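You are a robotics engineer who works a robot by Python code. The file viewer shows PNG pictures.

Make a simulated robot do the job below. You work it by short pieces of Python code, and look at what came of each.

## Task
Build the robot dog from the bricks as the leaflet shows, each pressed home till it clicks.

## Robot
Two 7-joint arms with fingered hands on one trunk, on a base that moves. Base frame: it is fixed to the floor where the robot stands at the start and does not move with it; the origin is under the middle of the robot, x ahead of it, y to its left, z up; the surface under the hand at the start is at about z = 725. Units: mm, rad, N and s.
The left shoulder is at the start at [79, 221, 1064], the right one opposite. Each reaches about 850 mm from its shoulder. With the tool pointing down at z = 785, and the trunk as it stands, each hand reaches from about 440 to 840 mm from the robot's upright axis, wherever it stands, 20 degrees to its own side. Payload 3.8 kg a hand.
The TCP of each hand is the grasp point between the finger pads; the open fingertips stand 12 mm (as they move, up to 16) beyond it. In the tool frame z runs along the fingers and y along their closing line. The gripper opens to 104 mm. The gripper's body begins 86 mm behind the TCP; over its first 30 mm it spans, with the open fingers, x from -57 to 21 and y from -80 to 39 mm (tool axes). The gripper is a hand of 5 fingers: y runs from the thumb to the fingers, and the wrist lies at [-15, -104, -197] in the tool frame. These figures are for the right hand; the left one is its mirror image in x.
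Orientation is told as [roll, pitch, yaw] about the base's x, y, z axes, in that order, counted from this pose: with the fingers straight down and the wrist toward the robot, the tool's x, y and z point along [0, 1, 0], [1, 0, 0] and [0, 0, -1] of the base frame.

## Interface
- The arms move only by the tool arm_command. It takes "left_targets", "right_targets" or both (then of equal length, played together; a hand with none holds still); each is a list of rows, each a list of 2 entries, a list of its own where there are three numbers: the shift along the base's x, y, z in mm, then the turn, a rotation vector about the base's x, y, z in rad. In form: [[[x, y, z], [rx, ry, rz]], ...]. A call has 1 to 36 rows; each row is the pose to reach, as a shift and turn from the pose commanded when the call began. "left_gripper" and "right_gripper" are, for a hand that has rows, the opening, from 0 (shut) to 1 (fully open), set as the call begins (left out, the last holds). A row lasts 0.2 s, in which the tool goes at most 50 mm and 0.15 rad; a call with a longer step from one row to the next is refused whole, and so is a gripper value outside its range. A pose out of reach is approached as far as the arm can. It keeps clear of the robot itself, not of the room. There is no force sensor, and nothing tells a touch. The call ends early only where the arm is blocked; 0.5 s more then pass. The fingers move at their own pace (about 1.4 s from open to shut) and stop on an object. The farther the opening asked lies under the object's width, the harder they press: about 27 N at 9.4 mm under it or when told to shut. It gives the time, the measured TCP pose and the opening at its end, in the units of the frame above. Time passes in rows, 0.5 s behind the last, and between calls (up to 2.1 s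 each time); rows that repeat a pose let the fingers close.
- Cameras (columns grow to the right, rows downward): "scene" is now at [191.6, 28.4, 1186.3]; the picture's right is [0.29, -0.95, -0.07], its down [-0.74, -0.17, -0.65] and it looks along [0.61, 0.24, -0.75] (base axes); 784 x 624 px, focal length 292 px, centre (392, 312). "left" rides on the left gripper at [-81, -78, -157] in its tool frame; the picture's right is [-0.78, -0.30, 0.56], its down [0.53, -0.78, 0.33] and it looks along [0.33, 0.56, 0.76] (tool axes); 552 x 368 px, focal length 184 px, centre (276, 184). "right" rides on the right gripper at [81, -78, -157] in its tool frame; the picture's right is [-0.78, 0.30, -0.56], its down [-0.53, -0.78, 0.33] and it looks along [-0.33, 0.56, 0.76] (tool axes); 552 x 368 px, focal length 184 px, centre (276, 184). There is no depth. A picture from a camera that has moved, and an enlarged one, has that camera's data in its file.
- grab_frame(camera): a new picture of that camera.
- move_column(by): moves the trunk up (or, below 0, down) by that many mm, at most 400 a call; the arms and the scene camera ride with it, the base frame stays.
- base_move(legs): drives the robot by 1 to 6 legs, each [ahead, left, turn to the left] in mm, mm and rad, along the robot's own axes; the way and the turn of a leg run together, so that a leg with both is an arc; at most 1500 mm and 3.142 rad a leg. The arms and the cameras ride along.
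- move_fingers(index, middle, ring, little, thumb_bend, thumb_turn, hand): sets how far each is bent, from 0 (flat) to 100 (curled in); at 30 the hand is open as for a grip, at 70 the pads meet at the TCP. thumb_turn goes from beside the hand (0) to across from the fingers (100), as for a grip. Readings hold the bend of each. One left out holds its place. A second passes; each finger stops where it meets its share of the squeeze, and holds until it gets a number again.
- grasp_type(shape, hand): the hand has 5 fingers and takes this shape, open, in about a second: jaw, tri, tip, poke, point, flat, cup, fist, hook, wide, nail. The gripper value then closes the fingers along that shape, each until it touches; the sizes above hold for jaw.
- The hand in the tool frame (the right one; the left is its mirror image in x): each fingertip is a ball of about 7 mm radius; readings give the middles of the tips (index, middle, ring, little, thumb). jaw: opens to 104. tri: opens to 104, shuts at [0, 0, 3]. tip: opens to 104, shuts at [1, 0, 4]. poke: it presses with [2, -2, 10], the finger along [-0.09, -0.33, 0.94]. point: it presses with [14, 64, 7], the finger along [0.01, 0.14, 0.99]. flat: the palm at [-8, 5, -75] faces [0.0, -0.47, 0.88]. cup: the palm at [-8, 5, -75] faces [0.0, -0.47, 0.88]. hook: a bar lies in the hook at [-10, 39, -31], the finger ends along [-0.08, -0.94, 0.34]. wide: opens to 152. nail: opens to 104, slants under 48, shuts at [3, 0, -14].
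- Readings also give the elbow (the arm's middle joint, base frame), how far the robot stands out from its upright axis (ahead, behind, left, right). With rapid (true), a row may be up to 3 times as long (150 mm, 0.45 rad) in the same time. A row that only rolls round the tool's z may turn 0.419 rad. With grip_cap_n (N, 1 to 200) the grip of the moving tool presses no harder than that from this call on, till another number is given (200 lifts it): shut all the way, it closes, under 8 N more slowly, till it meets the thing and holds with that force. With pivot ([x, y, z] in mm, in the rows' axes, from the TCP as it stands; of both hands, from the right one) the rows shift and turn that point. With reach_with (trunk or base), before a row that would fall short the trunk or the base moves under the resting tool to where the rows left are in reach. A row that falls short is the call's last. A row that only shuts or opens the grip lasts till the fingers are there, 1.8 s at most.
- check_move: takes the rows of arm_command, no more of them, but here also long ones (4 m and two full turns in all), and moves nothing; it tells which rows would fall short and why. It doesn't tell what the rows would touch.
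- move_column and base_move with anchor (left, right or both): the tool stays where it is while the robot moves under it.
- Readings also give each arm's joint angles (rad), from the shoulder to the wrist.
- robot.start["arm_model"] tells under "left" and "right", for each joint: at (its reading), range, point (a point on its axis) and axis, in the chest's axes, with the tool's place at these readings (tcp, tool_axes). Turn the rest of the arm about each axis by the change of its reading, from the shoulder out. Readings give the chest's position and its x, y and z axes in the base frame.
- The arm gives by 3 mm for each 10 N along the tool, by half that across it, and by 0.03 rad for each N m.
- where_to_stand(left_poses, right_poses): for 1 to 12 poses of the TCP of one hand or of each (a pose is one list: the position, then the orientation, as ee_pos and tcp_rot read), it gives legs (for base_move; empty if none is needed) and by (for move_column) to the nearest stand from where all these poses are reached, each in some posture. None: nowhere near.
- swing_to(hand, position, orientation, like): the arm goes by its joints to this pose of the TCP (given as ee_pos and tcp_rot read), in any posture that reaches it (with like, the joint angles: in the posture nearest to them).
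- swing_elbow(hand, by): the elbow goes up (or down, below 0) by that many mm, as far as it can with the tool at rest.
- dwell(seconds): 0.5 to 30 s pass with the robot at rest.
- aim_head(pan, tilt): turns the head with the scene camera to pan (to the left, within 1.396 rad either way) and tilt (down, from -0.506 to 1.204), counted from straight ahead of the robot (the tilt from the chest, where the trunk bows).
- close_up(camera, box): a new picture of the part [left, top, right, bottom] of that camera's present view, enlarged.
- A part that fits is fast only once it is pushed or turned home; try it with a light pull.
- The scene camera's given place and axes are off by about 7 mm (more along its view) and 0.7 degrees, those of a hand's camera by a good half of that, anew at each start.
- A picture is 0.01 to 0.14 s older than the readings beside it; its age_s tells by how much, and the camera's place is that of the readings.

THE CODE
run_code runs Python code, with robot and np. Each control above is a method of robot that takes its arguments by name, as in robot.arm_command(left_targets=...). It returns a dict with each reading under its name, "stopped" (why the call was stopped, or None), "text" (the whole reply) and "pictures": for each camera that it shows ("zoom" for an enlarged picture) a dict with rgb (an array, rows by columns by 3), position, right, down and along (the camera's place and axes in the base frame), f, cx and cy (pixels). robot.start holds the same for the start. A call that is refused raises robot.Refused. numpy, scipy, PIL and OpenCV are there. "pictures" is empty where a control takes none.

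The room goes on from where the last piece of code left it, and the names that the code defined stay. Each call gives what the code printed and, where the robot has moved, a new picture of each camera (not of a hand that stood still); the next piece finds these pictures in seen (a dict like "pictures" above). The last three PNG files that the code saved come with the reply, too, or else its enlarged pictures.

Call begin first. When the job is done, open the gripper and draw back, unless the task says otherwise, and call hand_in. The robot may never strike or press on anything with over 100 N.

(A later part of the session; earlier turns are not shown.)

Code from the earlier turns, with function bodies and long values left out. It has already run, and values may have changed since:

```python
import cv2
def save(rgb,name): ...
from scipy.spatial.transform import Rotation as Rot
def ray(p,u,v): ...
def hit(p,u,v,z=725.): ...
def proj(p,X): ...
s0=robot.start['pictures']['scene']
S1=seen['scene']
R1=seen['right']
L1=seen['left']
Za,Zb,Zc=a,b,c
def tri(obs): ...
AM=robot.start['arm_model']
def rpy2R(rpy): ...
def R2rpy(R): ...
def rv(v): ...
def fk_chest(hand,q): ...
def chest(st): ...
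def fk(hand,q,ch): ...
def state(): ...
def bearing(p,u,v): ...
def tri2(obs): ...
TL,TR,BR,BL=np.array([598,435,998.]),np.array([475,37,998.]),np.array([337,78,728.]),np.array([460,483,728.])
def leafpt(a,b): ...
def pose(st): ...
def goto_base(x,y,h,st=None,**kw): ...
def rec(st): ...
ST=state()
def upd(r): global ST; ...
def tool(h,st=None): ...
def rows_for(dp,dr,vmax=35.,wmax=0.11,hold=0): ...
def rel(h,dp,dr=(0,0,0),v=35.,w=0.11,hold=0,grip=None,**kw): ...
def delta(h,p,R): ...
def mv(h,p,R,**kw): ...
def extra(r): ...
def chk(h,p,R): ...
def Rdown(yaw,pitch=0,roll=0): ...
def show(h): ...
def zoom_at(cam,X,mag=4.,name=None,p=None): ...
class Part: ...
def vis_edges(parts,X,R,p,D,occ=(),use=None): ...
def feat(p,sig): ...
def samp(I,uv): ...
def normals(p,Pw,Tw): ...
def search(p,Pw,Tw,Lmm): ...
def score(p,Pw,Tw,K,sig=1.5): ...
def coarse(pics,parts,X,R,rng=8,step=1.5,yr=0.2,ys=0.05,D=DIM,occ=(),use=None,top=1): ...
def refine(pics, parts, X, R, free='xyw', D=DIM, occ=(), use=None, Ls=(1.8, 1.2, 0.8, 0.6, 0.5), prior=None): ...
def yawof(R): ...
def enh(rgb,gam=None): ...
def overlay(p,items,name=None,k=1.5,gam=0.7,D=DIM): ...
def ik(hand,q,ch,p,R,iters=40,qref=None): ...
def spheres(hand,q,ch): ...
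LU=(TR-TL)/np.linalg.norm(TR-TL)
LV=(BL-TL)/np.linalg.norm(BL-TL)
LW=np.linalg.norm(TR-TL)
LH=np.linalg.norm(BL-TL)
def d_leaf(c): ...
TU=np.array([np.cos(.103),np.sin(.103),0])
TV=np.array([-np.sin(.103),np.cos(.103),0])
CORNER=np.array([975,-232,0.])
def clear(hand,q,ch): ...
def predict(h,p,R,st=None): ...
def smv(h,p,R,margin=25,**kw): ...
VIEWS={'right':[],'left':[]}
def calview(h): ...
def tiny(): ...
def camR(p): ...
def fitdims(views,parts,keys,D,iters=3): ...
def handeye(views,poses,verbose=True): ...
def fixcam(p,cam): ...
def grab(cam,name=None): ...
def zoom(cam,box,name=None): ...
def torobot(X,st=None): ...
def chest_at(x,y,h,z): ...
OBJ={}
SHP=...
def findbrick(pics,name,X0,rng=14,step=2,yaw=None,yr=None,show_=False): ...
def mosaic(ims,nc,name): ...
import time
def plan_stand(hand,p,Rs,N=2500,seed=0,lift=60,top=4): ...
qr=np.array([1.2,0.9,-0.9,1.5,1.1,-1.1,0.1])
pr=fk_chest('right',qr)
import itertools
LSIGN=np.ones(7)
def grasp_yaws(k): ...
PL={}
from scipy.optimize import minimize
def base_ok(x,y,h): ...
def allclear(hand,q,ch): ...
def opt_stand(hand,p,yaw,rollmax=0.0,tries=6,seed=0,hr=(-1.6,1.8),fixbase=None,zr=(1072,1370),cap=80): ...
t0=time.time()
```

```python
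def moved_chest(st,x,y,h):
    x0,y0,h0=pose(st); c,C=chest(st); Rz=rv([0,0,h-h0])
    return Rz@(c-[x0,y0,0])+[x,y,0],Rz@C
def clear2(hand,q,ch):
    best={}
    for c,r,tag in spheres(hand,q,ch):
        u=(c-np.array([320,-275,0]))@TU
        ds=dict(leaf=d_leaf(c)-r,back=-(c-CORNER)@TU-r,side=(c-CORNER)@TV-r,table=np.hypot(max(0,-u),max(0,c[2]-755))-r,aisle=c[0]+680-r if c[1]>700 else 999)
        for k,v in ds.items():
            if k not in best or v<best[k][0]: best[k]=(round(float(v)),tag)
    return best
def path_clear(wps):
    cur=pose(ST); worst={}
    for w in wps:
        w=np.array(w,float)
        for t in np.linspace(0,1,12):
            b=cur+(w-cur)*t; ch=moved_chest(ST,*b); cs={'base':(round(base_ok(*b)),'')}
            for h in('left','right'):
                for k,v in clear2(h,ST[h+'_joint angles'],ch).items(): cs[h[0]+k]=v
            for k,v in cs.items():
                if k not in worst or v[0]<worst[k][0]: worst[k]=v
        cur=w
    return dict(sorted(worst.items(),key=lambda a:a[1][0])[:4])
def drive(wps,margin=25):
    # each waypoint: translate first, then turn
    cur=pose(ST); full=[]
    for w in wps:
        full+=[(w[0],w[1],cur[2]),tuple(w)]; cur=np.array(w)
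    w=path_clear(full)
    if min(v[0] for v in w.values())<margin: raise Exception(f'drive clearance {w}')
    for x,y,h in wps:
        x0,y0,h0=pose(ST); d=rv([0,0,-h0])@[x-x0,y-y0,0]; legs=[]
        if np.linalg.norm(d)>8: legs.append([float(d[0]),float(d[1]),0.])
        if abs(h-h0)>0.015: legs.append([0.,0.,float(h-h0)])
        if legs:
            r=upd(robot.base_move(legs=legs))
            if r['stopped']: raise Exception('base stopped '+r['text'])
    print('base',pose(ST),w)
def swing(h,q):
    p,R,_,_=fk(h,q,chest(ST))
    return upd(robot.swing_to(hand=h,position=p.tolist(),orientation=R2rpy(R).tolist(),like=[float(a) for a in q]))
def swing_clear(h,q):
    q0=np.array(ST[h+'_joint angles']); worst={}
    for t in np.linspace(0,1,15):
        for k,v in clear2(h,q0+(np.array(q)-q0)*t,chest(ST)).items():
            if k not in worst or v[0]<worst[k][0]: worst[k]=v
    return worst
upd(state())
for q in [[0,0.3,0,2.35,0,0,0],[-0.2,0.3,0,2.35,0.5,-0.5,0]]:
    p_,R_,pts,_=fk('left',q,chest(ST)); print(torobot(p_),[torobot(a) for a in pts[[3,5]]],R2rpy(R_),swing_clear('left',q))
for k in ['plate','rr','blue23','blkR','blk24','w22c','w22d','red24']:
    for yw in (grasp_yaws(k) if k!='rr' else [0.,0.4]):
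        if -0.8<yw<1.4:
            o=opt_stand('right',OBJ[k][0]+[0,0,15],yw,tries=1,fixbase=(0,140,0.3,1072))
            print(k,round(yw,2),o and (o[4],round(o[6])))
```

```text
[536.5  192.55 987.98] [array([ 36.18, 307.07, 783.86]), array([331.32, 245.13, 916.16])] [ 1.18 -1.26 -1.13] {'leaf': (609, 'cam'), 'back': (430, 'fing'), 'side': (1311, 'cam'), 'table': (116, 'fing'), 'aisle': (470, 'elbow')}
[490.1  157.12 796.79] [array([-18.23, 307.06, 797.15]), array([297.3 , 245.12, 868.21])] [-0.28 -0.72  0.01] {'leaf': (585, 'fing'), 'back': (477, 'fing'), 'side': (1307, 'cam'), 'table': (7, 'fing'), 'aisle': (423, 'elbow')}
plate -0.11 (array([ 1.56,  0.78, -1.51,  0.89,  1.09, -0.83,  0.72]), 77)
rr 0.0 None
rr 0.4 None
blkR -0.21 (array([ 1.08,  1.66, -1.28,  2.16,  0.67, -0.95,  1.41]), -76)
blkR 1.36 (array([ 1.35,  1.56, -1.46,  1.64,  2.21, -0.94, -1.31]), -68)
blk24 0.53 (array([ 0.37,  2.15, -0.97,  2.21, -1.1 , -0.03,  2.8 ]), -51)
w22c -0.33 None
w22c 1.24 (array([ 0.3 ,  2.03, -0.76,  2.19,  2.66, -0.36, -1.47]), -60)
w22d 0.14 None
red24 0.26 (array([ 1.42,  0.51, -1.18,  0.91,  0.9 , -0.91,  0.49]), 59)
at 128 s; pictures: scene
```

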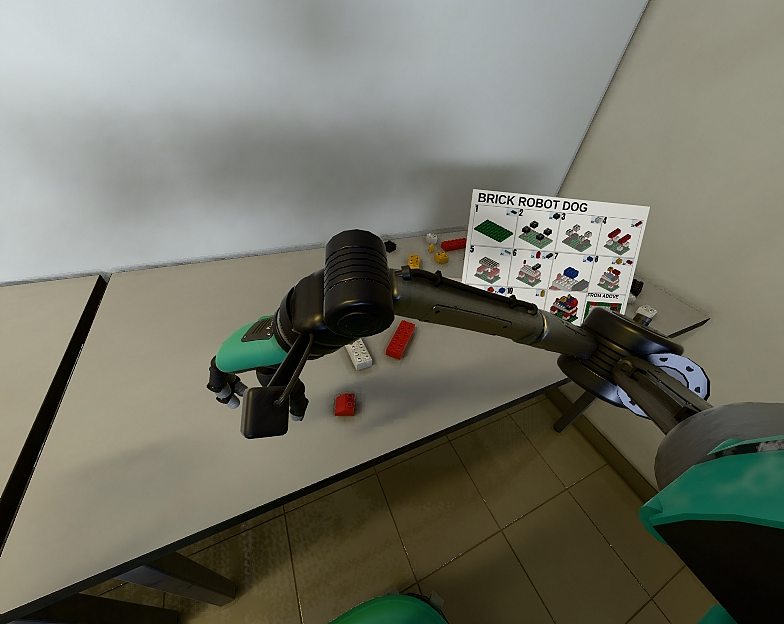

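```python
for q in [[0.8,0.35,0,2.35,0,0,0],[1.0,0.35,0,2.35,0,0,0],[1.0,0.5,-0.3,2.35,0,0.4,0],[0.9,0.5,0.4,2.35,0,0.,0]]:
    p_,R_,pts,_=fk('left',q,chest(ST)); print(torobot(p_),[torobot(a) for a in pts[[3,5]]],R2rpy(R_),swing_clear('left',q))
def opt_stand2(k,yw,hand='right',hr=(-0.1,0.7),zr=(1072,1073),**kw):
    o=opt_stand(hand,OBJ[k][0]+[0,0,15],yw,hr=hr,zr=zr,**kw)
    print(k,round(yw,2),o and (np.array(o[:4]),o[4],round(o[5],2),round(o[6]))); return o
for k in ['rr','blue23','blkR','blk24','w22c','w22d']:
    for yw in (grasp_yaws(k) if k!='rr' else [-0.3,0.]):
        if -0.8<yw<1.6: opt_stand2(k,yw,tries=2)
```

```text
[ 450.22  190.5  1339.98] [array([244.83, 320.95, 844.09]), array([ 357.32,  249.03, 1145.13])] [ 2.71 -0.81 -2.52] {'leaf': (690, 'cam'), 'back': (432, 'fing'), 'side': (1315, 'cam'), 'table': (77, 'elbow'), 'aisle': (470, 'elbow')}
[ 387.45  190.48 1408.94] [array([284.67, 320.95, 882.13]), array([ 335.11,  249.02, 1199.51])] [ 2.83 -0.63 -2.6 ] {'leaf': (722, 'cam'), 'back': (440, 'fing'), 'side': (1315, 'cam'), 'table': (80, 'elbow'), 'aisle': (470, 'elbow')}
[ 329.66   52.71 1343.16] [array([274.21, 353.15, 891.33]), array([ 349.93,  186.73, 1165.24])] [ 2.55 -0.27 -2.73] {'leaf': (646, 'cam'), 'back': (438, 'fing'), 'side': (1226, 'fing'), 'table': (90, 'elbow'), 'aisle': (470, 'elbow')}
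[ 345.82  345.03 1422.65] [array([249.47, 370.91, 879.37]), array([ 294.46,  357.26, 1205.32])] [ 3.   -0.64 -2.33] {'leaf': (746, 'fing'), 'back': (459, 'fing'), 'side': (1376, 'upper'), 'table': (96, 'elbow'), 'aisle': (470, 'elbow')}
rr -0.3 (array([   4.36,   84.39,    0.52, 1072.  ]), array([ 1.08,  0.97, -0.61,  0.83,  0.72, -0.98,  0.61]), np.float64(-0.0), 25)
rr 0.0 (array([   3.09,   72.  ,    0.55, 1072.  ]), array([ 1.34,  1.14, -1.23,  0.82,  1.32, -0.74,  0.29]), np.float64(-0.0), -1)
blue23 1.47 (array([ -12.34,   85.8 ,    0.67, 1073.  ]), array([ 0.54,  1.81, -1.  ,  1.36, -0.34,  0.95,  1.37]), np.float64(-0.0), -38)
blkR -0.21 (array([  18.94,  292.55,    0.25, 1072.  ]), array([ 1.13,  1.88, -1.41,  1.97,  0.91, -0.57,  1.05]), np.float64(-0.0), 64)
blkR 1.36 (array([  20.17,  360.54,    0.2 , 1072.  ]), array([-0.79,  2.06, -0.1 ,  0.93,  0.17,  1.28,  0.92]), np.float64(-0.0), -6)
blk24 0.53 (array([  19.43,  230.5 ,    0.29, 1072.  ]), array([ 0.43,  2.19, -1.18,  2.05,  0.59,  0.27,  1.01]), np.float64(-0.0), 30)
w22c -0.33 (array([ -33.17,  248.81,    0.15, 1073.  ]), array([ 1.21,  1.71, -1.45,  2.3 ,  0.59, -0.99,  1.48]), np.float64(-0.0), 7)
w22c 1.24 (array([  22.6 ,  218.07,    0.28, 1072.  ]), array([-0.09,  2.37, -0.78,  2.1 ,  0.65,  0.6 ,  0.58]), np.float64(-0.0), 68)
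w22d 0.14 (array([ -21.25,  308.4 ,    0.1 , 1072.  ]), array([ 0.42,  2.16, -1.02,  2.3 , -0.  , -0.19,  1.84]), np.float64(-0.0), 80)
at 128 s; pictures: none, as the robot has not moved
```

```python
QN=np.array([1.0,0.8,-0.8,1.5,0.9,-1.0,0.3])
def plan(hand,p,yaws,rollmax=0.,N=3000,hr=(-0.2,0.8),zr=(1072,1200),cap=70,seed=0,polish=2,fixbase=None,verbose=True,nat=0.02):
    rs=np.random.RandomState(seed); rg=np.array(AM[hand]['range']); sg=1 if hand=='left' else -1; c=[]
    for i in range(N):
        h=rs.uniform(*hr); x=rs.uniform(-300,100); y=p[1]+rs.uniform(-500,600); z=rs.uniform(*zr)
        if fixbase is not None: x,y,h,z=fixbase
        elif base_ok(x,y,h)<40: continue
        yw=yaws[rs.randint(len(yaws))]; ro=rs.uniform(-rollmax,rollmax); R=Rdown(yw,0,ro)
        ch=chest_at(x,y,h,z); d=np.linalg.norm(p+R@[15*sg,-104,-197]-ch[0]-ch[1]@[40,221*sg,0])
        if d>610 or d<300: continue
        q,e=ik(hand,QN+rs.randn(7)*[.5,.5,.5,.2,.5,.3,.4],ch,p,R,iters=20)
        if e>2e-3: continue
        m=allclear(hand,q,ch).min(); jm=np.minimum(q-rg[:,0],rg[:,1]-q).min()
        c.append((-min(m,cap)/100+nat*((q-QN)**2).sum()+max(0,0.2-jm)*2,np.r_[x/300,y/300,h,z/300,q,ro,min(m,cap)/100],yw))
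        if len(c)>250: break
    c.sort(key=lambda a:a[0]); out=[]
    def unpack(v): return v[0]*300,v[1]*300,v[2],v[3]*300,v[4:11],v[11],v[12]*100
    for _,v0,yw in c[:polish]:
        def eq(v):
            x,y,h,z,q,ro,m=unpack(v); pc,Rc,_,_=fk(hand,q,chest_at(x,y,h,z))
            return np.r_[(pc-p)/200,Rot.from_matrix(Rc@Rdown(yw,0,ro).T).as_rotvec()]
        def ine(v):
            x,y,h,z,q,ro,m=unpack(v); ch=chest_at(x,y,h,z)
            return np.r_[allclear(hand,q,ch)-m,base_ok(x,y,h)-(40 if fixbase is None else 0),d_leaf(ch[0]+[0,0,-100])-200-m]/100
        bd=[(-2,1),(-0.1,4),hr,(zr[0]/300,zr[1]/300)]+[(a+.2,b-.2) for a,b in rg]+[(-rollmax,rollmax),(-1,cap/100)]; bd[7]=(0.8,2.3)
        if fixbase is not None:
            for i in range(4): bd[i]=(v0[i]-1e-6,v0[i]+1e-6)
        s=minimize(lambda v:-v[12]+nat*((v[4:11]-QN)**2).sum()+0.3*v[11]**2+0.02*(v[3]-1072/300),np.clip(v0,*np.array(bd).T),constraints=[dict(type='eq',fun=eq),dict(type='ineq',fun=ine)],bounds=bd,method='SLSQP',options=dict(maxiter=40,ftol=1e-4))
        if np.abs(eq(s.x)).max()<0.01 and ine(s.x).min()>-0.02: out.append((s.fun,unpack(s.x),yw))
    if not out: 
        if verbose: print('none',len(c))
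        return None
    f,o,yw=min(out,key=lambda a:a[0]); res=dict(hand=hand,base=np.array(o[:3]),z=o[3],q=o[4],roll=o[5],m=o[6],yaw=yw)
    if verbose: print(hand,'yaw %.2f roll %.2f'%(yw,o[5]),np.array(o[:4]),o[4],round(o[6]))
    return res
t0=time.time()
for k in ['rr','blue23','blkR','blk24','w22c','w22d']:
    print(k); PL[k]=plan('right',OBJ[k][0]+[0,0,15],[a for a in grasp_yaws(k) if -1.7<a<1.7])
print(time.time()-t0)
```

```text
rr
none 0
blue23
right yaw -1.67 roll -0.00 [  36.6   375.72    0.1  1072.  ] [ 1.07  0.97 -0.77  1.15  0.52 -1.69  1.77] 70
blkR
right yaw -0.21 roll -0.00 [ -14.04  352.44   -0.2  1072.  ] [ 1.01  0.91 -0.75  1.4   0.88 -1.    0.36] 64
blk24
right yaw 0.53 roll -0.00 [-133.21  175.95    0.66 1200.  ] [ 0.37  1.71 -1.39  1.42  0.72  0.27  1.01] 30
w22c
right yaw 1.24 roll -0.00 [ -82.99  185.81    0.76 1200.  ] [ 0.26  1.81 -1.46  1.58  0.58  0.59  0.61] 68
w22d
right yaw 0.14 roll -0.00 [-228.06  260.69   -0.14 1072.  ] [ 1.02  0.78 -0.78  1.49  0.89 -1.04  0.21] 70
30.613858461380005
at 128 s; pictures: none, as the robot has not moved
```

```python
QPARK=[0.9,0.5,0.4,2.35,0,0,0]
drive([(-260,850,0.103)])
swing('left',QPARK); show('left')
def fromrobot(X,st=None):
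    x,y,h=pose(st or ST); return rv([0,0,h])@np.array(X,float)+[x,y,0]
smv('right',fromrobot([420,-330,880]),Rdown(pose(ST)[2]-0.2)); show('right')
print(path_clear([(-230,190,0.103),(-230,190,0.35),(20,190,0.35)]))
```

```text
base [-262.6   847.5     0.11] {'rtable': (94, 'fing'), 'ltable': (132, 'fing'), 'base': (175, ''), 'rleaf': (292, 'elbow')}
left [45.5, 1229.9, 1422.5] [2.994, -0.638, -2.32] w 103.7 q [1.038, 2.159, -0.449, 2.349, -1.051, -1.47, 2.096] elb [-327.2, 1315.1, 1186.1]
Traceback (most recent call last):
  File "code31", line 7, in <module>
    smv('right',fromrobot([420,-330,880]),Rdown(pose(ST)[2]-0.2)); show('right')
    ~~~^^^^^^^^^^^^^^^^^^^^^^^^^^^^^^^^^^^^^^^^^^^^^^^^^^^^^^^^^^
  File "code16", line 53, in smv
    if not t.startswith('every row'): raise Exception(t)
                                      ^^^^^^^^^^^^^^^^^^
Exception: right hand would fall short: row 4, 5, 6, 7 (row 4: joint 4 at its end (1 is at the shoulder); short by 20.0 mm and 0.07 rad; another posture of the arm reaches the last pose; with reach_with the robot looks for a place from which the rows are in reach)
right fingertips at the last pose, as now bent (base frame): [[230.0, 573.0, 877.0], [229.0, 555.0, 877.0], [183.0, 543.0, 936.0], [181.0, 532.0, 943.0], [153.0, 571.0, 878.0]]
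at 135 s; pictures: scene, right, left
```

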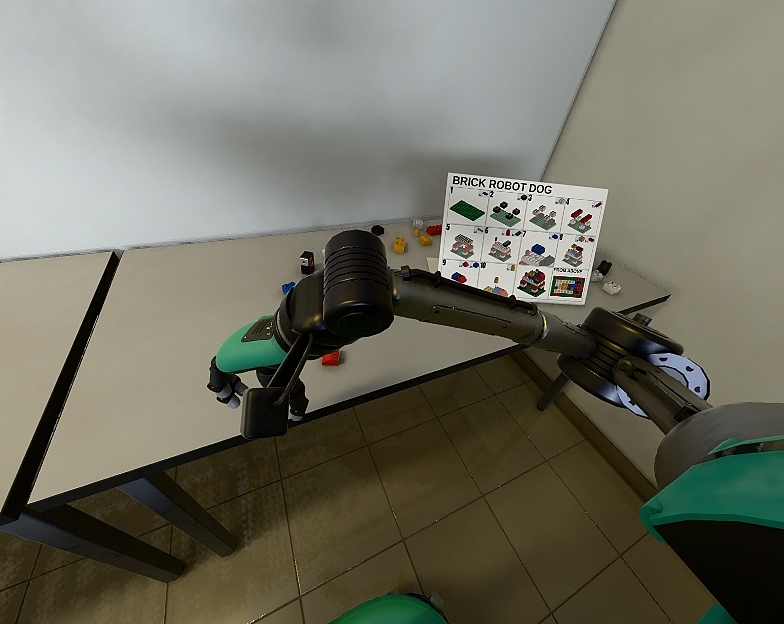

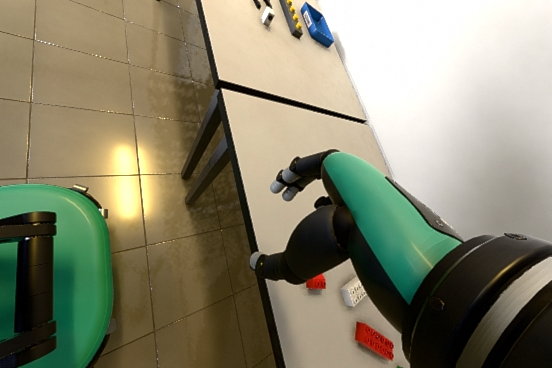

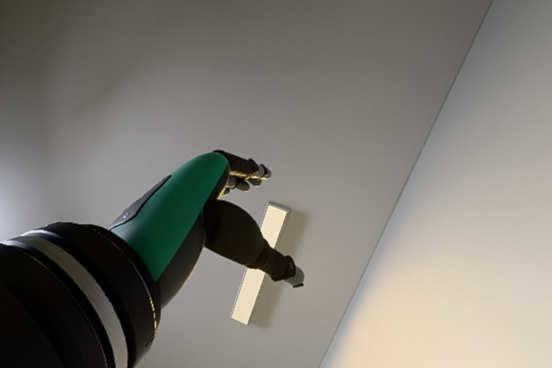

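```python
smv('right',fromrobot([500,-200,860]),Rdown(pose(ST)[2]+0.2)); show('right')
smv('right',fromrobot([480,-400,860]),Rdown(pose(ST)[2]-0.3)); show('right'); print(torobot(ST['right_elbow']))
print(path_clear([(-280,220,0.103)]),path_clear([(-280,220,0.103),(-280,220,0.35),(20,190,0.35)]))
```

```text
right [257.2, 705.3, 859.4] [0.0, 0.006, 0.31] w 62.6 q [1.096, 1.162, -0.808, 2.244, 0.976, -1.328, 0.761] elb [-18.8, 392.8, 989.7]
right [258.4, 504.6, 862.0] [0.005, -0.005, -0.181] w 62.6 q [1.019, 1.737, -0.845, 2.189, 1.108, -1.021, 0.965] elb [-132.8, 345.9, 1095.0]
[  72.92 -512.96 1095.  ]
{'rside': (10, 'elbow'), 'rtable': (95, 'fing'), 'rleaf': (100, 'fing'), 'base': (274, '')} {'rside': (-18, 'elbow'), 'rleaf': (-2, 'cam'), 'base': (34, ''), 'rtable': (95, 'fing')}
at 139 s; pictures: scene, right
```

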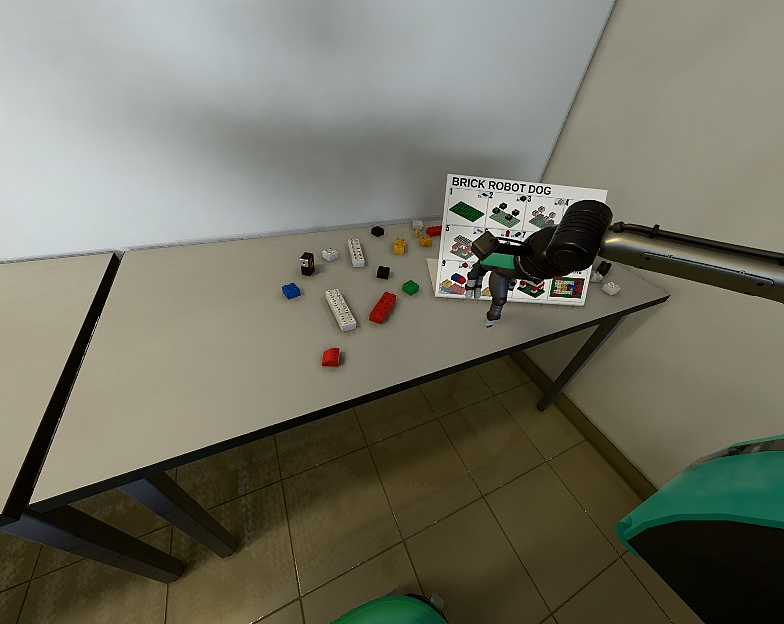

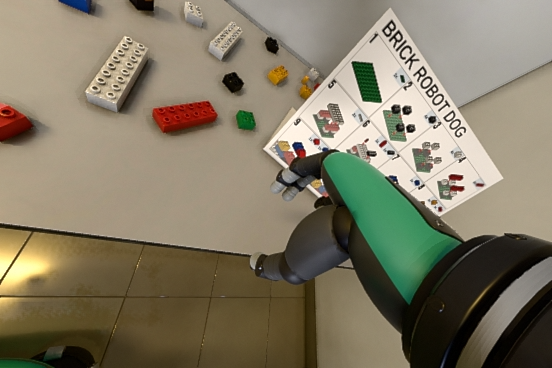

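```python
pr_=fixcam(seen['right'],'right')
print(proj(pr_,[TL,TR,BL]))
upd(robot.swing_elbow(hand='right',by=-260)); show('right'); print(torobot(ST['right_elbow']))
print(path_clear([(-280,200,0.103)]),path_clear([(-280,200,0.103),(-280,200,0.2),(10,200,0.2)]))
```

```text
[[398.07  -0.17]
 [510.88 175.99]
 [263.34 144.8 ]]
right [260.0, 504.0, 860.9] [-0.001, -0.006, -0.185] w 62.6 q [2.826, 1.791, -2.506, 2.192, 0.988, -1.265, 0.819] elb [-130.4, 350.0, 1011.6]
[  75.67 -509.15 1011.6 ]
{'rside': (-9, 'elbow'), 'rtable': (94, 'fing'), 'rleaf': (98, 'fing'), 'base': (254, '')} {'rside': (-29, 'elbow'), 'rleaf': (18, 'cam'), 'base': (67, ''), 'rtable': (94, 'fing')}
at 142 s; pictures: scene
```

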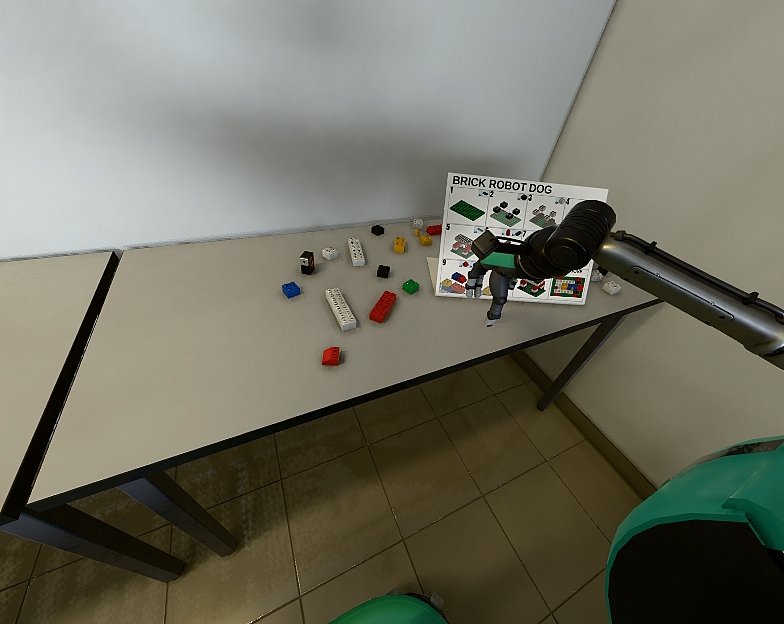

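```python
def ik_near(h,p,R,qref,ch=None,n=30):
    ch=ch or chest(ST); q,e=ik(h,qref,ch,p,R)
    for i in range(n):
        q,e=ik(h,q+0.3*(np.array(qref)-q),ch,p,R)
    return q,e
drive([(-330,800,0.103)])
pt=fromrobot([540,-330,850]); Rt=Rdown(pose(ST)[2]-0.1)
q,e=ik_near('right',pt,Rt,[0.5,0.4,-0.3,2.0,0.3,-1.5,0.3]); print(q,e,torobot(fk('right',q,chest(ST))[2][3]),swing_clear('right',q))
r=swing('right',q); show('right'); print(extra(r))
```

```text
base [-329.7   803.4     0.11] {'rtable': (94, 'fing'), 'rleaf': (193, 'fing'), 'laisle': (226, 'elbow'), 'base': (287, '')}
[ 0.57  0.56  0.07  2.05  0.5  -1.71  0.26] 7.02451060539062e-05 [ 183.4  -381.04  839.23] {'leaf': (208, 'fing'), 'back': (556, 'fing'), 'side': (592, 'elbow'), 'table': (82, 'fing'), 'aisle': (777, 'cam')}
right [244.7, 536.5, 849.2] [0.003, -0.001, 0.012] w 62.6 q [0.564, 0.681, 0.021, 2.046, 0.592, -1.649, 0.353] elb [-108.5, 419.4, 856.7]
[]
at 148 s; pictures: scene, right, left
```

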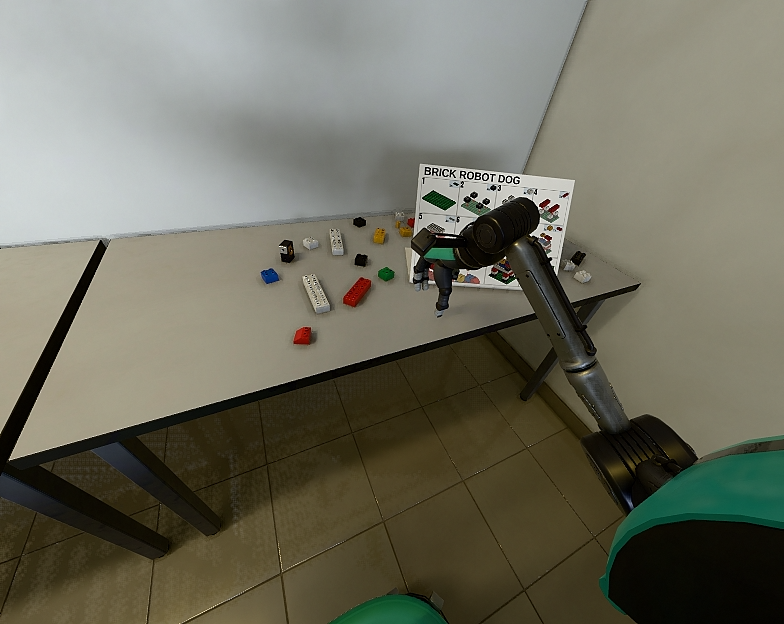

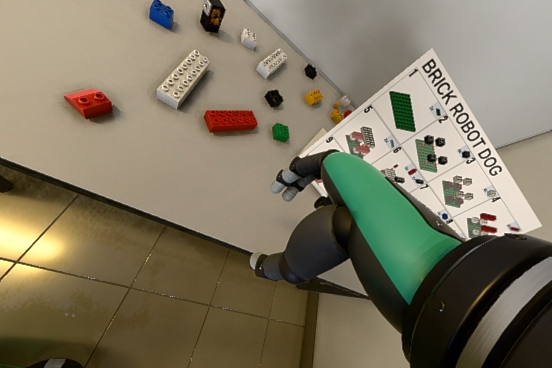

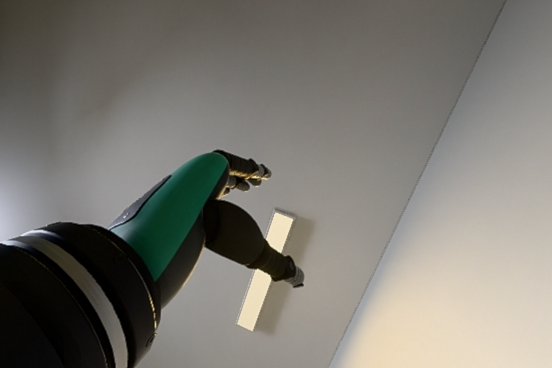

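```python
pr2=fixcam(seen['right'],'right')
print(tri([(pr_,390,9),(pr2,431,49),(s0,240,166),(S1,331,242),(seen['scene'],419,164)]))
print(tri([(pr_,503,179),(pr2,542,226),(s0,475,232),(S1,464,321),(seen['scene'],575,180)]))
smv('right',fromrobot([530,-370,915]),Rdown(pose(ST)[2]-0.3,-0.1)); show('right')
for y,h in [(200,0.103),(200,0.2),(170,0.25),(220,0.15)]:
    print(y,h,path_clear([(-300,y,0.103),(-300,y,h),(15,y,h)]))
```

```text
(array([602.82, 435.38, 991.22]), array([6.4, 6.2, 4.7, 4.4, 4.8]))
(array([478.33,  32.6 , 992.18]), array([7. , 6.5, 4.2, 5.1, 6.6]))
right [238.3, 495.5, 915.8] [-0.006, -0.101, -0.187] w 62.6 q [0.616, 0.733, 0.11, 2.126, 0.531, -1.761, 0.476] elb [-102.3, 402.8, 868.3]
200 0.103 {'rside': (34, 'elbow'), 'rleaf': (56, 'cam'), 'rtable': (67, 'elbow'), 'base': (80, '')}
200 0.2 {'rleaf': (42, 'cam'), 'rside': (52, 'elbow'), 'rtable': (52, 'elbow'), 'base': (62, '')}
170 0.25 {'rside': (34, 'elbow'), 'rleaf': (42, 'cam'), 'rtable': (49, 'elbow'), 'base': (57, '')}
220 0.15 {'rleaf': (41, 'cam'), 'rtable': (58, 'elbow'), 'rside': (62, 'elbow'), 'base': (69, '')}
at 149 s; pictures: scene, right
```

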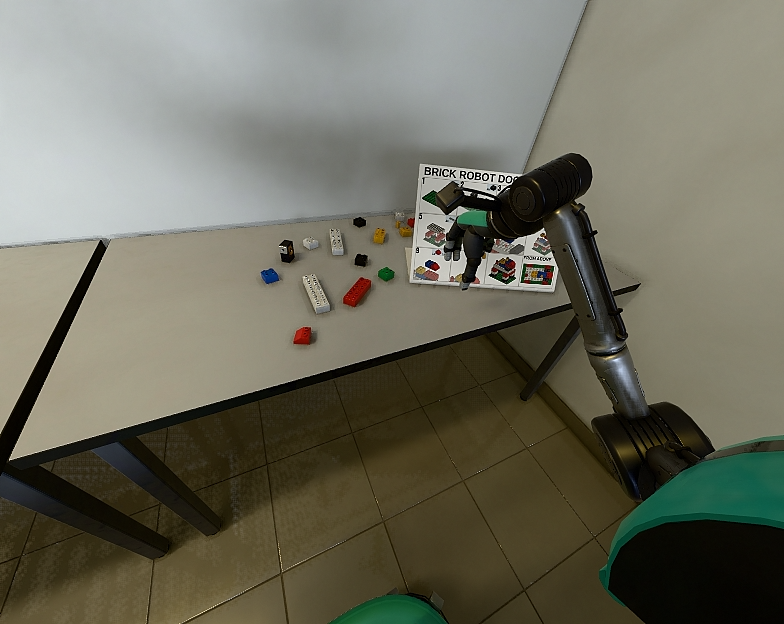

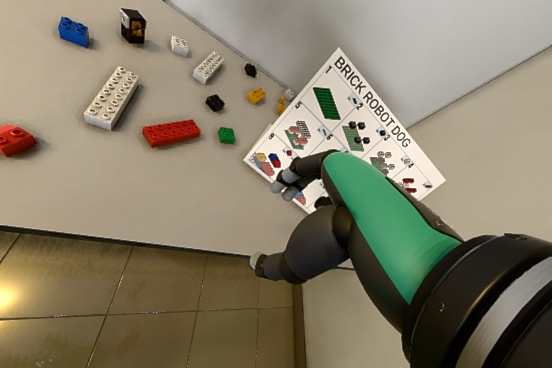

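```python
drive([(-300,205,0.17)])
upd(robot.aim_head(pan=-0.5,tilt=0.5))
show('right')
```

```text
base [-302.5   212.7     0.18] {'rside': (73, 'elbow'), 'rleaf': (111, 'fing'), 'rtable': (151, 'fing'), 'laisle': (226, 'elbow')}
right [284.8, -59.5, 915.4] [-0.005, -0.1, -0.123] w 62.6 q [0.616, 0.733, 0.112, 2.126, 0.534, -1.763, 0.475] elb [-49.7, -172.1, 871.8]
at 155 s; pictures: scene, right, left
```

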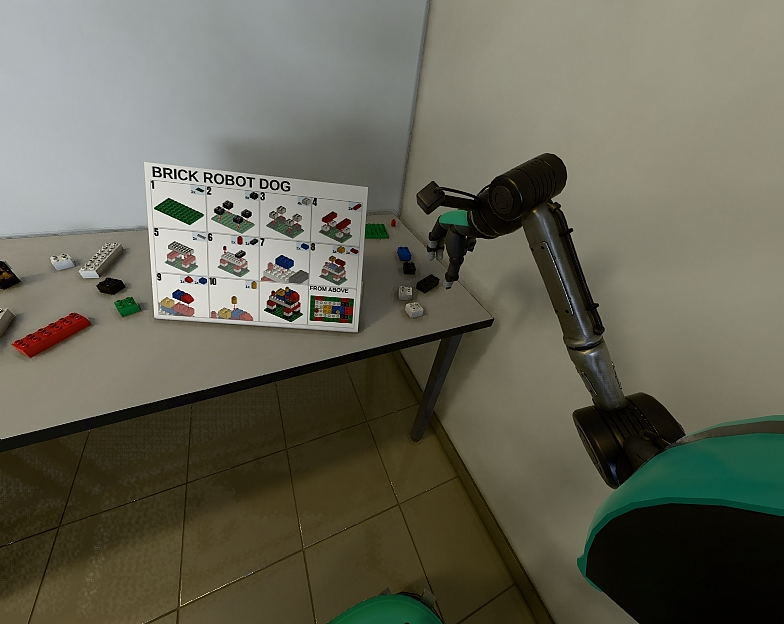

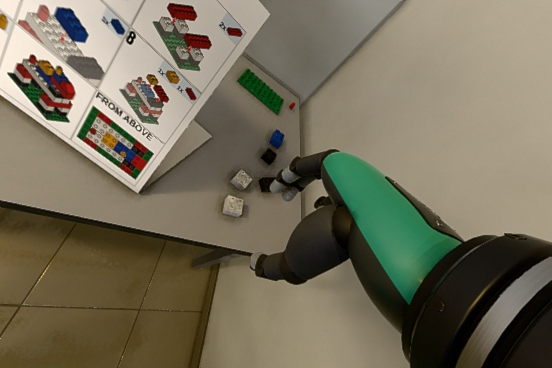

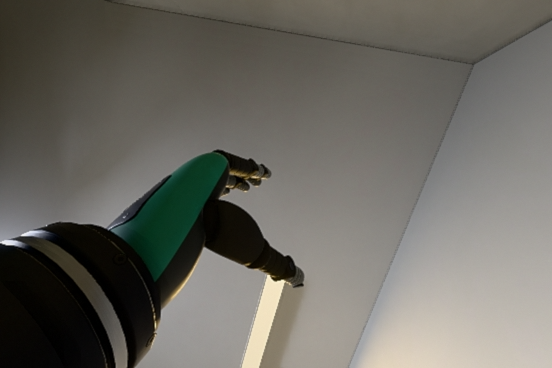

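```python
pr3=fixcam(seen['right'],'right'); ps3=seen['scene']
print('corner',tri2([(pr3,360,43),(ps3,420,100),(S1,610,207),(L1,421,20),(pr_,500,142),(pr2,520,142)]))
for pp,uv in [(pr3,(190,355)),(pr3,(207,290)),(ps3,(480,535)),(ps3,(530,615))]:
    X=hit(pp,*uv,0); print(X,(X-CORNER)@TV)
print(proj(pr3,[TR,BR]),tri([(pr3,269,13),(pr_,503,179),(pr2,542,226),(R1,169,280)]))
drive([(10,210,0.18)])
print(clear2('right',ST['right_joint angles'],chest(ST)))
Xp,yp=OBJ['plate']
for pt in [Xp+[0,0,150],Xp+[0,0,80],Xp+[0,0,15]]:
    print(predict('right',pt,Rdown(-0.11)),chk('right',pt,Rdown(-0.11)).split('\n')[0])
```

```text
corner [ 787.43 -160.81]
[  29.08 -317.07    0.  ] 12.635539799287654
[ 269.79 -302.76    0.  ] 2.1284557112263047
[  -1.61 -305.47    0.  ] 27.33110404912356
[-216.72 -350.49    0.  ] 4.663606501876819
[[272.53   3.61]
 [139.65 190.99]] (array([473.21,  36.34, 987.39]), array([2.6, 1.2, 1.3, 0.9]))
base [  3.5  205.3    0.18] {'rleaf': (41, 'cam'), 'rtable': (54, 'elbow'), 'rside': (55, 'elbow'), 'base': (69, '')}
{'leaf': (47, 'cam'), 'back': (304, 'fing'), 'side': (56, 'elbow'), 'table': (55, 'elbow'), 'aisle': (999, 'upper')}
(array([ 1.4 ,  0.45, -0.32,  0.84,  0.39, -1.3 ,  0.19]), np.float64(0.0005191910745278871), {'leaf': (54, 'elbow'), 'back': (77, 'fing'), 'side': (61, 'elbow'), 'table': (62, 'elbow')}) every row is in reach
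(array([ 1.29,  0.43, -0.3 ,  0.8 ,  0.37, -1.17,  0.2 ]), np.float64(0.0005196920148615215), {'leaf': (50, 'cam'), 'back': (77, 'fing'), 'side': (61, 'elbow'), 'table': (59, 'elbow')}) every row is in reach
(array([ 1.24,  0.4 , -0.29,  0.69,  0.35, -1.01,  0.18]), np.float64(0.000952241328057146), {'leaf': (44, 'cam'), 'back': (77, 'fing'), 'side': (61, 'elbow'), 'table': (54, 'elbow')}) every row is in reach
at 158 s; pictures: scene, right, left
```

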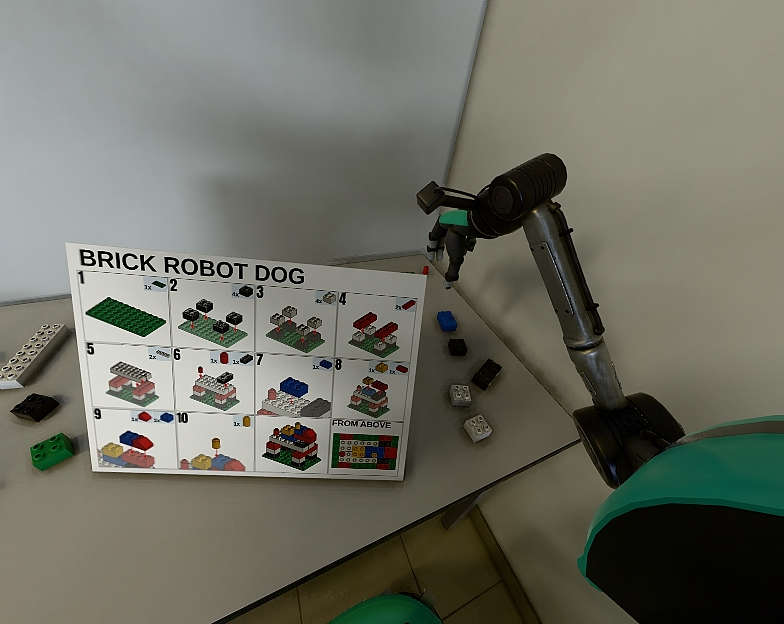

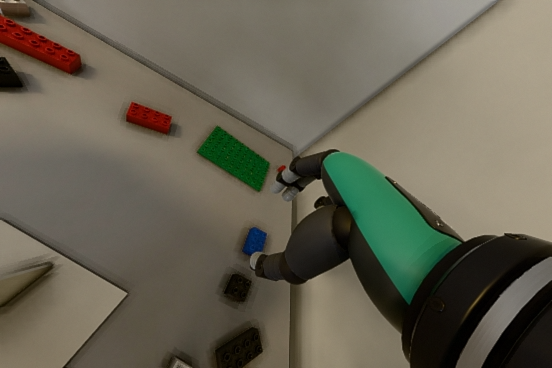

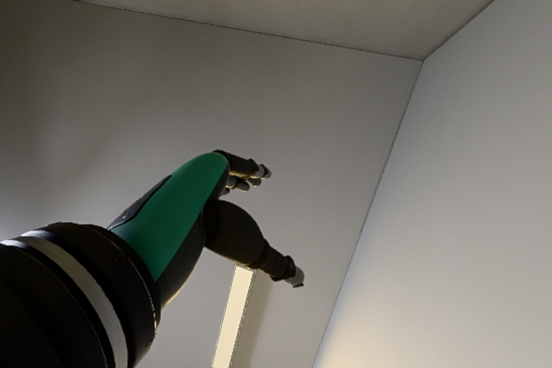

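```python
smv('right',[720,-110,880],Rdown(-0.11)); show('right')
smv('right',[780,-120,800],Rdown(-0.11)); show('right'); print(clear2('right',ST['right_joint angles'],chest(ST)))
z=zoom_at('right',Xp,2.2)
PLT=[SHP['plate']]
res=coarse([z],PLT,Xp,rv([0,0,yp]),rng=16,step=1.5,yr=0.06,ys=0.02,top=3)
for s_,X,R in res: print(s_,X,yawof(R))
X,R,info=refine([z],PLT,res[0][1],res[0][2],'xyzrpw'); print(X,Rot.from_matrix(R).as_euler('xyz'),info)
overlay(z,[(PLT,X,R)],'a.png',k=2);
```

```text
right [718.2, -111.5, 879.9] [0.005, 0.002, -0.109] w 62.6 q [0.988, 0.688, -0.096, 1.449, 0.525, -1.532, 0.239] elb [333.0, -146.0, 914.3]
right [781.8, -119.7, 799.2] [-0.003, 0.0, -0.11] w 62.6 q [1.112, 0.576, -0.188, 1.021, 0.452, -1.234, 0.129] elb [358.1, -112.9, 923.7]
{'leaf': (107, 'elbow'), 'back': (119, 'fing'), 'side': (70, 'palm'), 'table': (32, 'fing'), 'aisle': (999, 'upper')}
0.47219178170355297 [805.59 -48.73 724.  ] 1.462067769958196
0.43182388210377054 [805.59 -48.73 724.  ] 1.4820677699581961
0.4211243298409512 [805.59 -48.73 724.  ] 1.442067769958196
[805.14 -49.27 723.43] [ 0.   -0.    1.46] {'n': 3267, 'inl': 0.71, 'rms': 0.12}
at 161 s; pictures: scene, right, a.png
```

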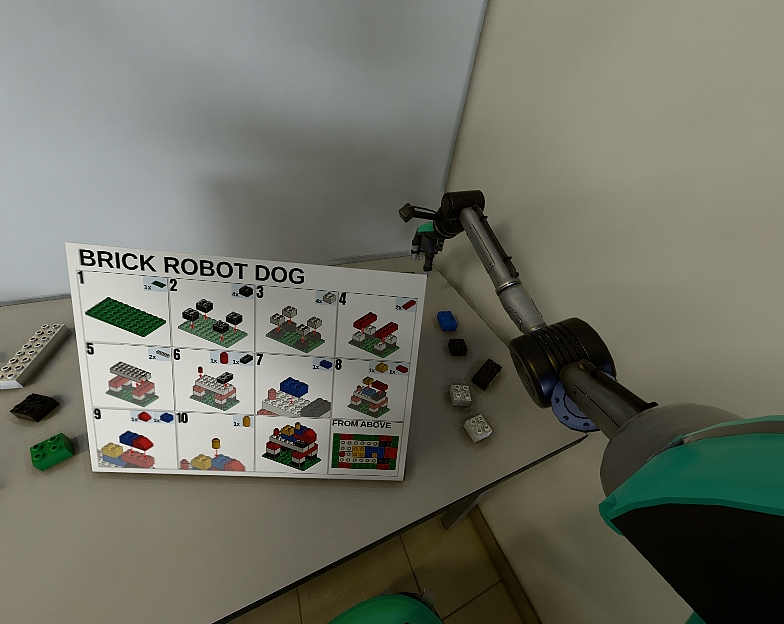

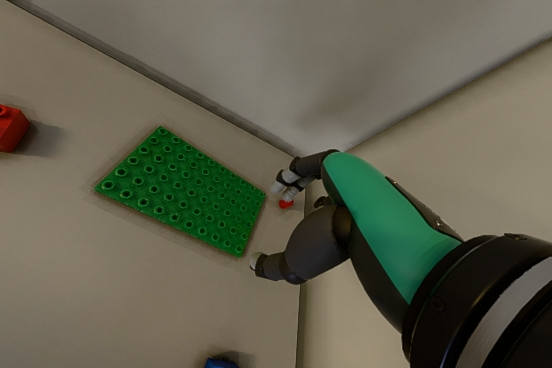

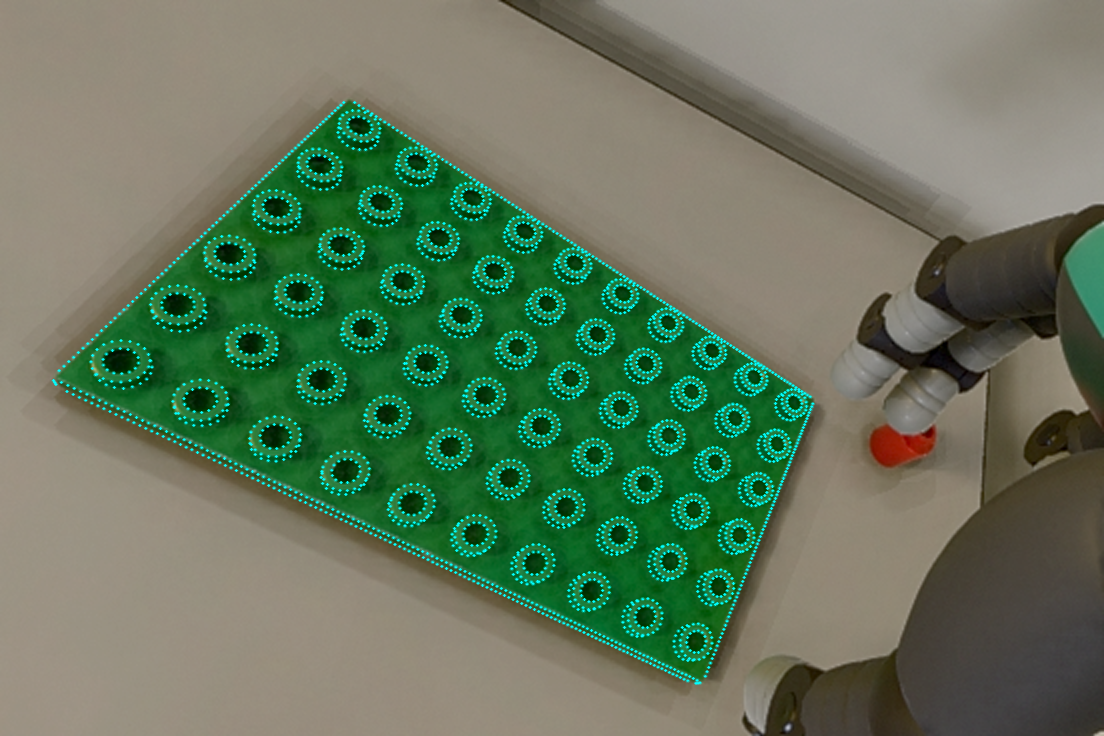

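```python
A=[];b=[];Rs=[]
for z_,X_,R_,(tp,tR) in VIEWS['right']:
    A.append(np.hstack([tR,np.eye(3)]));b.append(z_['position']-tp);Rs.append(tR.T@camR(z_))
A=np.vstack(A+[np.hstack([np.eye(3)*3,np.zeros((3,3))])]);b=np.concatenate(b+[3*np.array([81,-78,-157.])])
sol=np.linalg.lstsq(A,b,rcond=None)[0];print(sol)
MOUNT={'right':(sol[:3],Rot.from_matrix(np.array(Rs)).mean().as_matrix())}
Mx=np.diag([-1,1,1.]); MOUNT['left']=(Mx@sol[:3],Mx@MOUNT['right'][1]@Mx)
print(MOUNT['right'][1].T,MOUNT['left'][1].T)
def ctool(p):
    c,C=p['raw']; t,Rm=MOUNT[p['cam']]; R=C@Rm.T; return c-R@t,R
def draw_tips(im,p,k,h,st=None):
    tp,tR=ctool(p)
    for t in (st or ST)[h+'_fingertips']:
        X=tp+tR@t; u,v=proj(p,X)[0]*k; r=7*p['f']*k/((X-p['position'])@p['along'])
        cv2.circle(im,(int(u),int(v)),int(r),(255,255,0),1,cv2.LINE_AA)
OBJ['plate']=(np.array([X[0],X[1],724.]),yawof(R))
Xp,yp=OBJ['plate']
upd(robot.grasp_type(shape='wide',hand='right'))
rel('right',[0,0,0],grip=0.76); print(ST['right_width'],ST['right_fingertips'])
Rg=Rdown(yp-np.pi/2)
smv('right',Xp+Rg@[5,0,0]+[0,0,36],Rg); show('right')
z=zoom_at('right',Xp,2.2)
X,R=coarse([z],PLT,Xp,rv([0,0,yp]),rng=4,step=1,yr=0,ys=0.02)
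X,R,info=refine([z],PLT,X,R,'xyzw'); tp,tR=ctool(z); print(X,info,'in tool',tR.T@(X-tp),Rot.from_matrix(tR@(R@Rdown(-np.pi/2)).T).as_rotvec())
im=overlay(z,[],k=2); draw_tips(im,z,2,'right'); save(im,'a.png')
```

```text
[  81.11  -77.92 -156.9    -0.05    1.59   -1.46]
[[-0.78  0.3  -0.56]
 [-0.53 -0.78  0.33]
 [-0.33  0.56  0.76]] [[-0.78 -0.3   0.56]
 [ 0.53 -0.78  0.33]
 [ 0.33  0.56  0.76]]
114.6 [[5.7, 64.5, -0.3], [-10.5, 63.5, 1.1], [-28.2, 66.5, -3.5], [-42.7, 63.4, -23.5], [-0.1, -65.3, -1.2]]
right [806.2, -43.8, 760.0] [0.0, 0.0, -0.109] w 115.1 q [1.175, 0.421, -0.274, 0.864, 0.339, -1.121, 0.229] elb [376.6, -66.3, 926.3]
[806.98 -49.04 722.77] {'n': 3324, 'inl': 0.5, 'rms': 0.13} in tool [-7.34  0.7  34.91] [-0. -0. -0.]
at 164 s; pictures: scene, right, a.png
```

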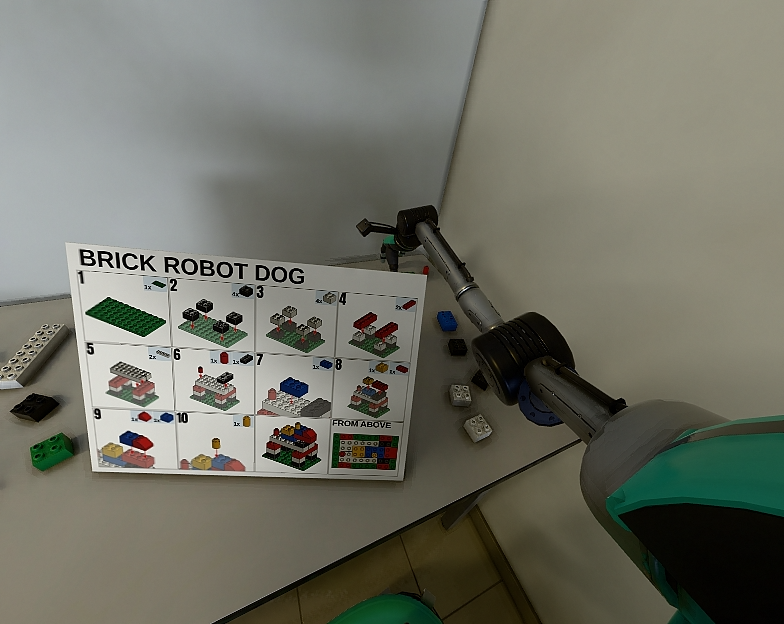

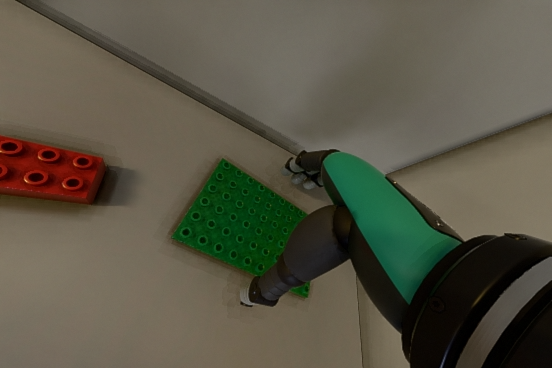

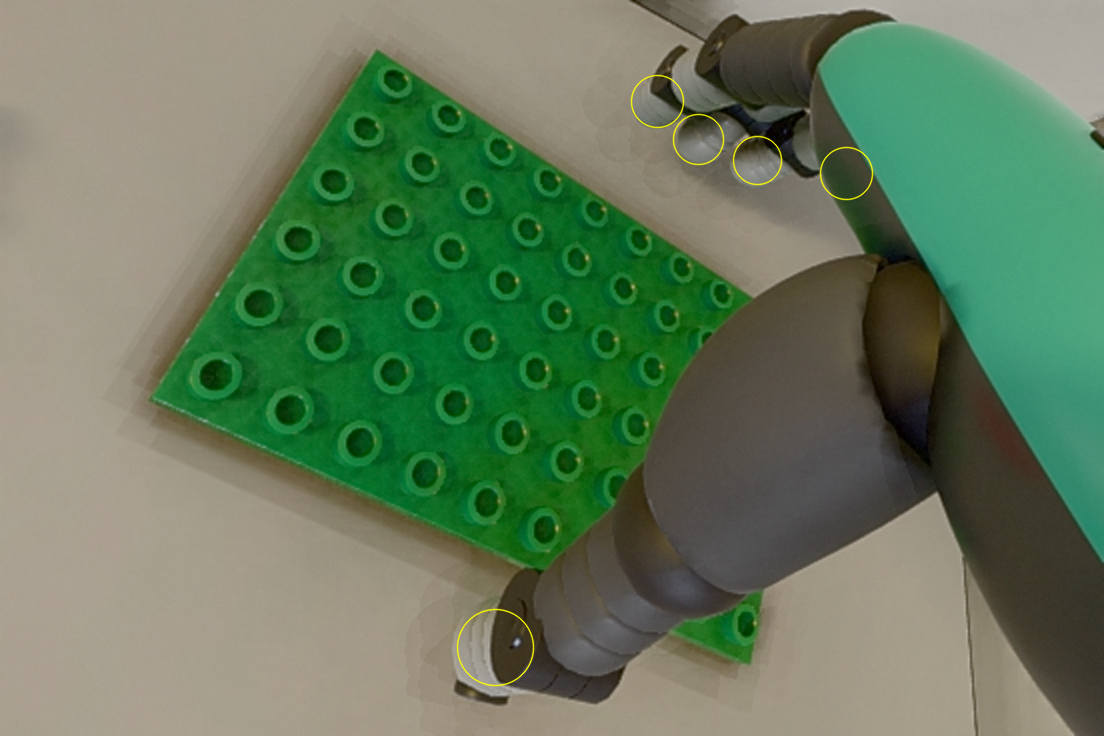

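```python
def locate(h,parts,X,R,mag=3,free='xyzw',rng=4,yr=0.04,use=None,occ=(),prior=None,at=None):
    z=zoom_at(h,X+[0,0,10] if at is None else at,mag)
    X,R=coarse([z],parts,X,R,rng=rng,step=1,yr=yr,ys=0.02,use=use,occ=occ)
    X,R,info=refine([z],parts,X,R,free,use=use,occ=occ,prior=prior)
    return z,X,R,info
upd(robot.grasp_type(shape='tri',hand='right'))
rel('right',tR@[-7.3,0.7,18],grip=1,v=10,hold=2); print(ST['right_width'],ST['right_fingertips'])
z,X,R,info=locate('right',PLT,Xp,rv([0,0,yp]),2.2); tp,tR=ctool(z); o=tR.T@(X-tp); print(o,info)
rel('right',tR@(o-[0,0,9.3]),v=3,hold=1)
z,X,R,info=locate('right',PLT,Xp,rv([0,0,yp]),2.2); tp,tR=ctool(z); o=tR.T@(X-tp); print(o,info,ST['right_fingertips']); show('right')
rel('right',[0,0,0],grip=0); print(ST['right_width'],ST['right_fingertips'])
z,X,R,info=locate('right',PLT,Xp,rv([0,0,yp]),2.2); tp,tR=ctool(z); o=tR.T@(X-tp); print(o,info)
rel('right',[0,0,12],v=4,hold=1); print(ST['right_width'],ST['right_fingertips'])
z,X,R,info=locate('right',PLT,Xp+[0,0,10],rv([0,0,yp]),2.2,free='xyzrpw',rng=6); tp,tR=ctool(z); o=tR.T@(X-tp); print(o,info,X,Rot.from_matrix(R).as_euler('xyz'))
im=overlay(z,[],k=2); draw_tips(im,z,2,'right'); save(im,'a.png')
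```

```text
95.9 [[8.0, 59.4, 3.6], [-8.8, 58.4, 4.2], [-25.1, -6.4, -54.6], [-37.8, -8.6, -61.8], [-0.4, -59.2, 1.2]]
[ 0.75  0.79 16.75] {'n': 3316, 'inl': 0.5, 'rms': 0.13}
[-0.18 -0.85 11.  ] {'n': 3313, 'inl': 0.48, 'rms': 0.13} [[8.0, 59.4, 3.6], [-8.8, 58.4, 4.2], [-25.1, -6.4, -54.6], [-37.8, -8.6, -61.8], [-0.4, -59.2, 1.2]]
right [806.3, -51.3, 736.2] [0.003, -0.003, -0.109] w 95.8 q [1.166, 0.415, -0.269, 0.799, 0.346, -1.051, 0.206] elb [369.6, -65.1, 920.6]
88.8 [[9.1, 53.9, 3.8], [-8.6, 54.4, 4.3], [-25.5, -7.2, -56.1], [-36.2, -7.5, -61.7], [-0.6, -52.5, 2.7]]
[ 0.61  1.22 11.28] {'n': 3313, 'inl': 0.49, 'rms': 0.13}
58.0 [[7.6, 42.2, 3.8], [-8.9, 44.8, 4.2], [-25.0, -6.0, -64.8], [-37.1, -5.1, -69.4], [-0.1, -37.8, 4.1]]
[ 1.17 -2.6  12.04] {'n': 3315, 'inl': 0.21, 'rms': 0.16} [803.39 -48.77 732.85] [-0.01 -0.01  1.48]
at 173 s; pictures: scene, right, a.png
```

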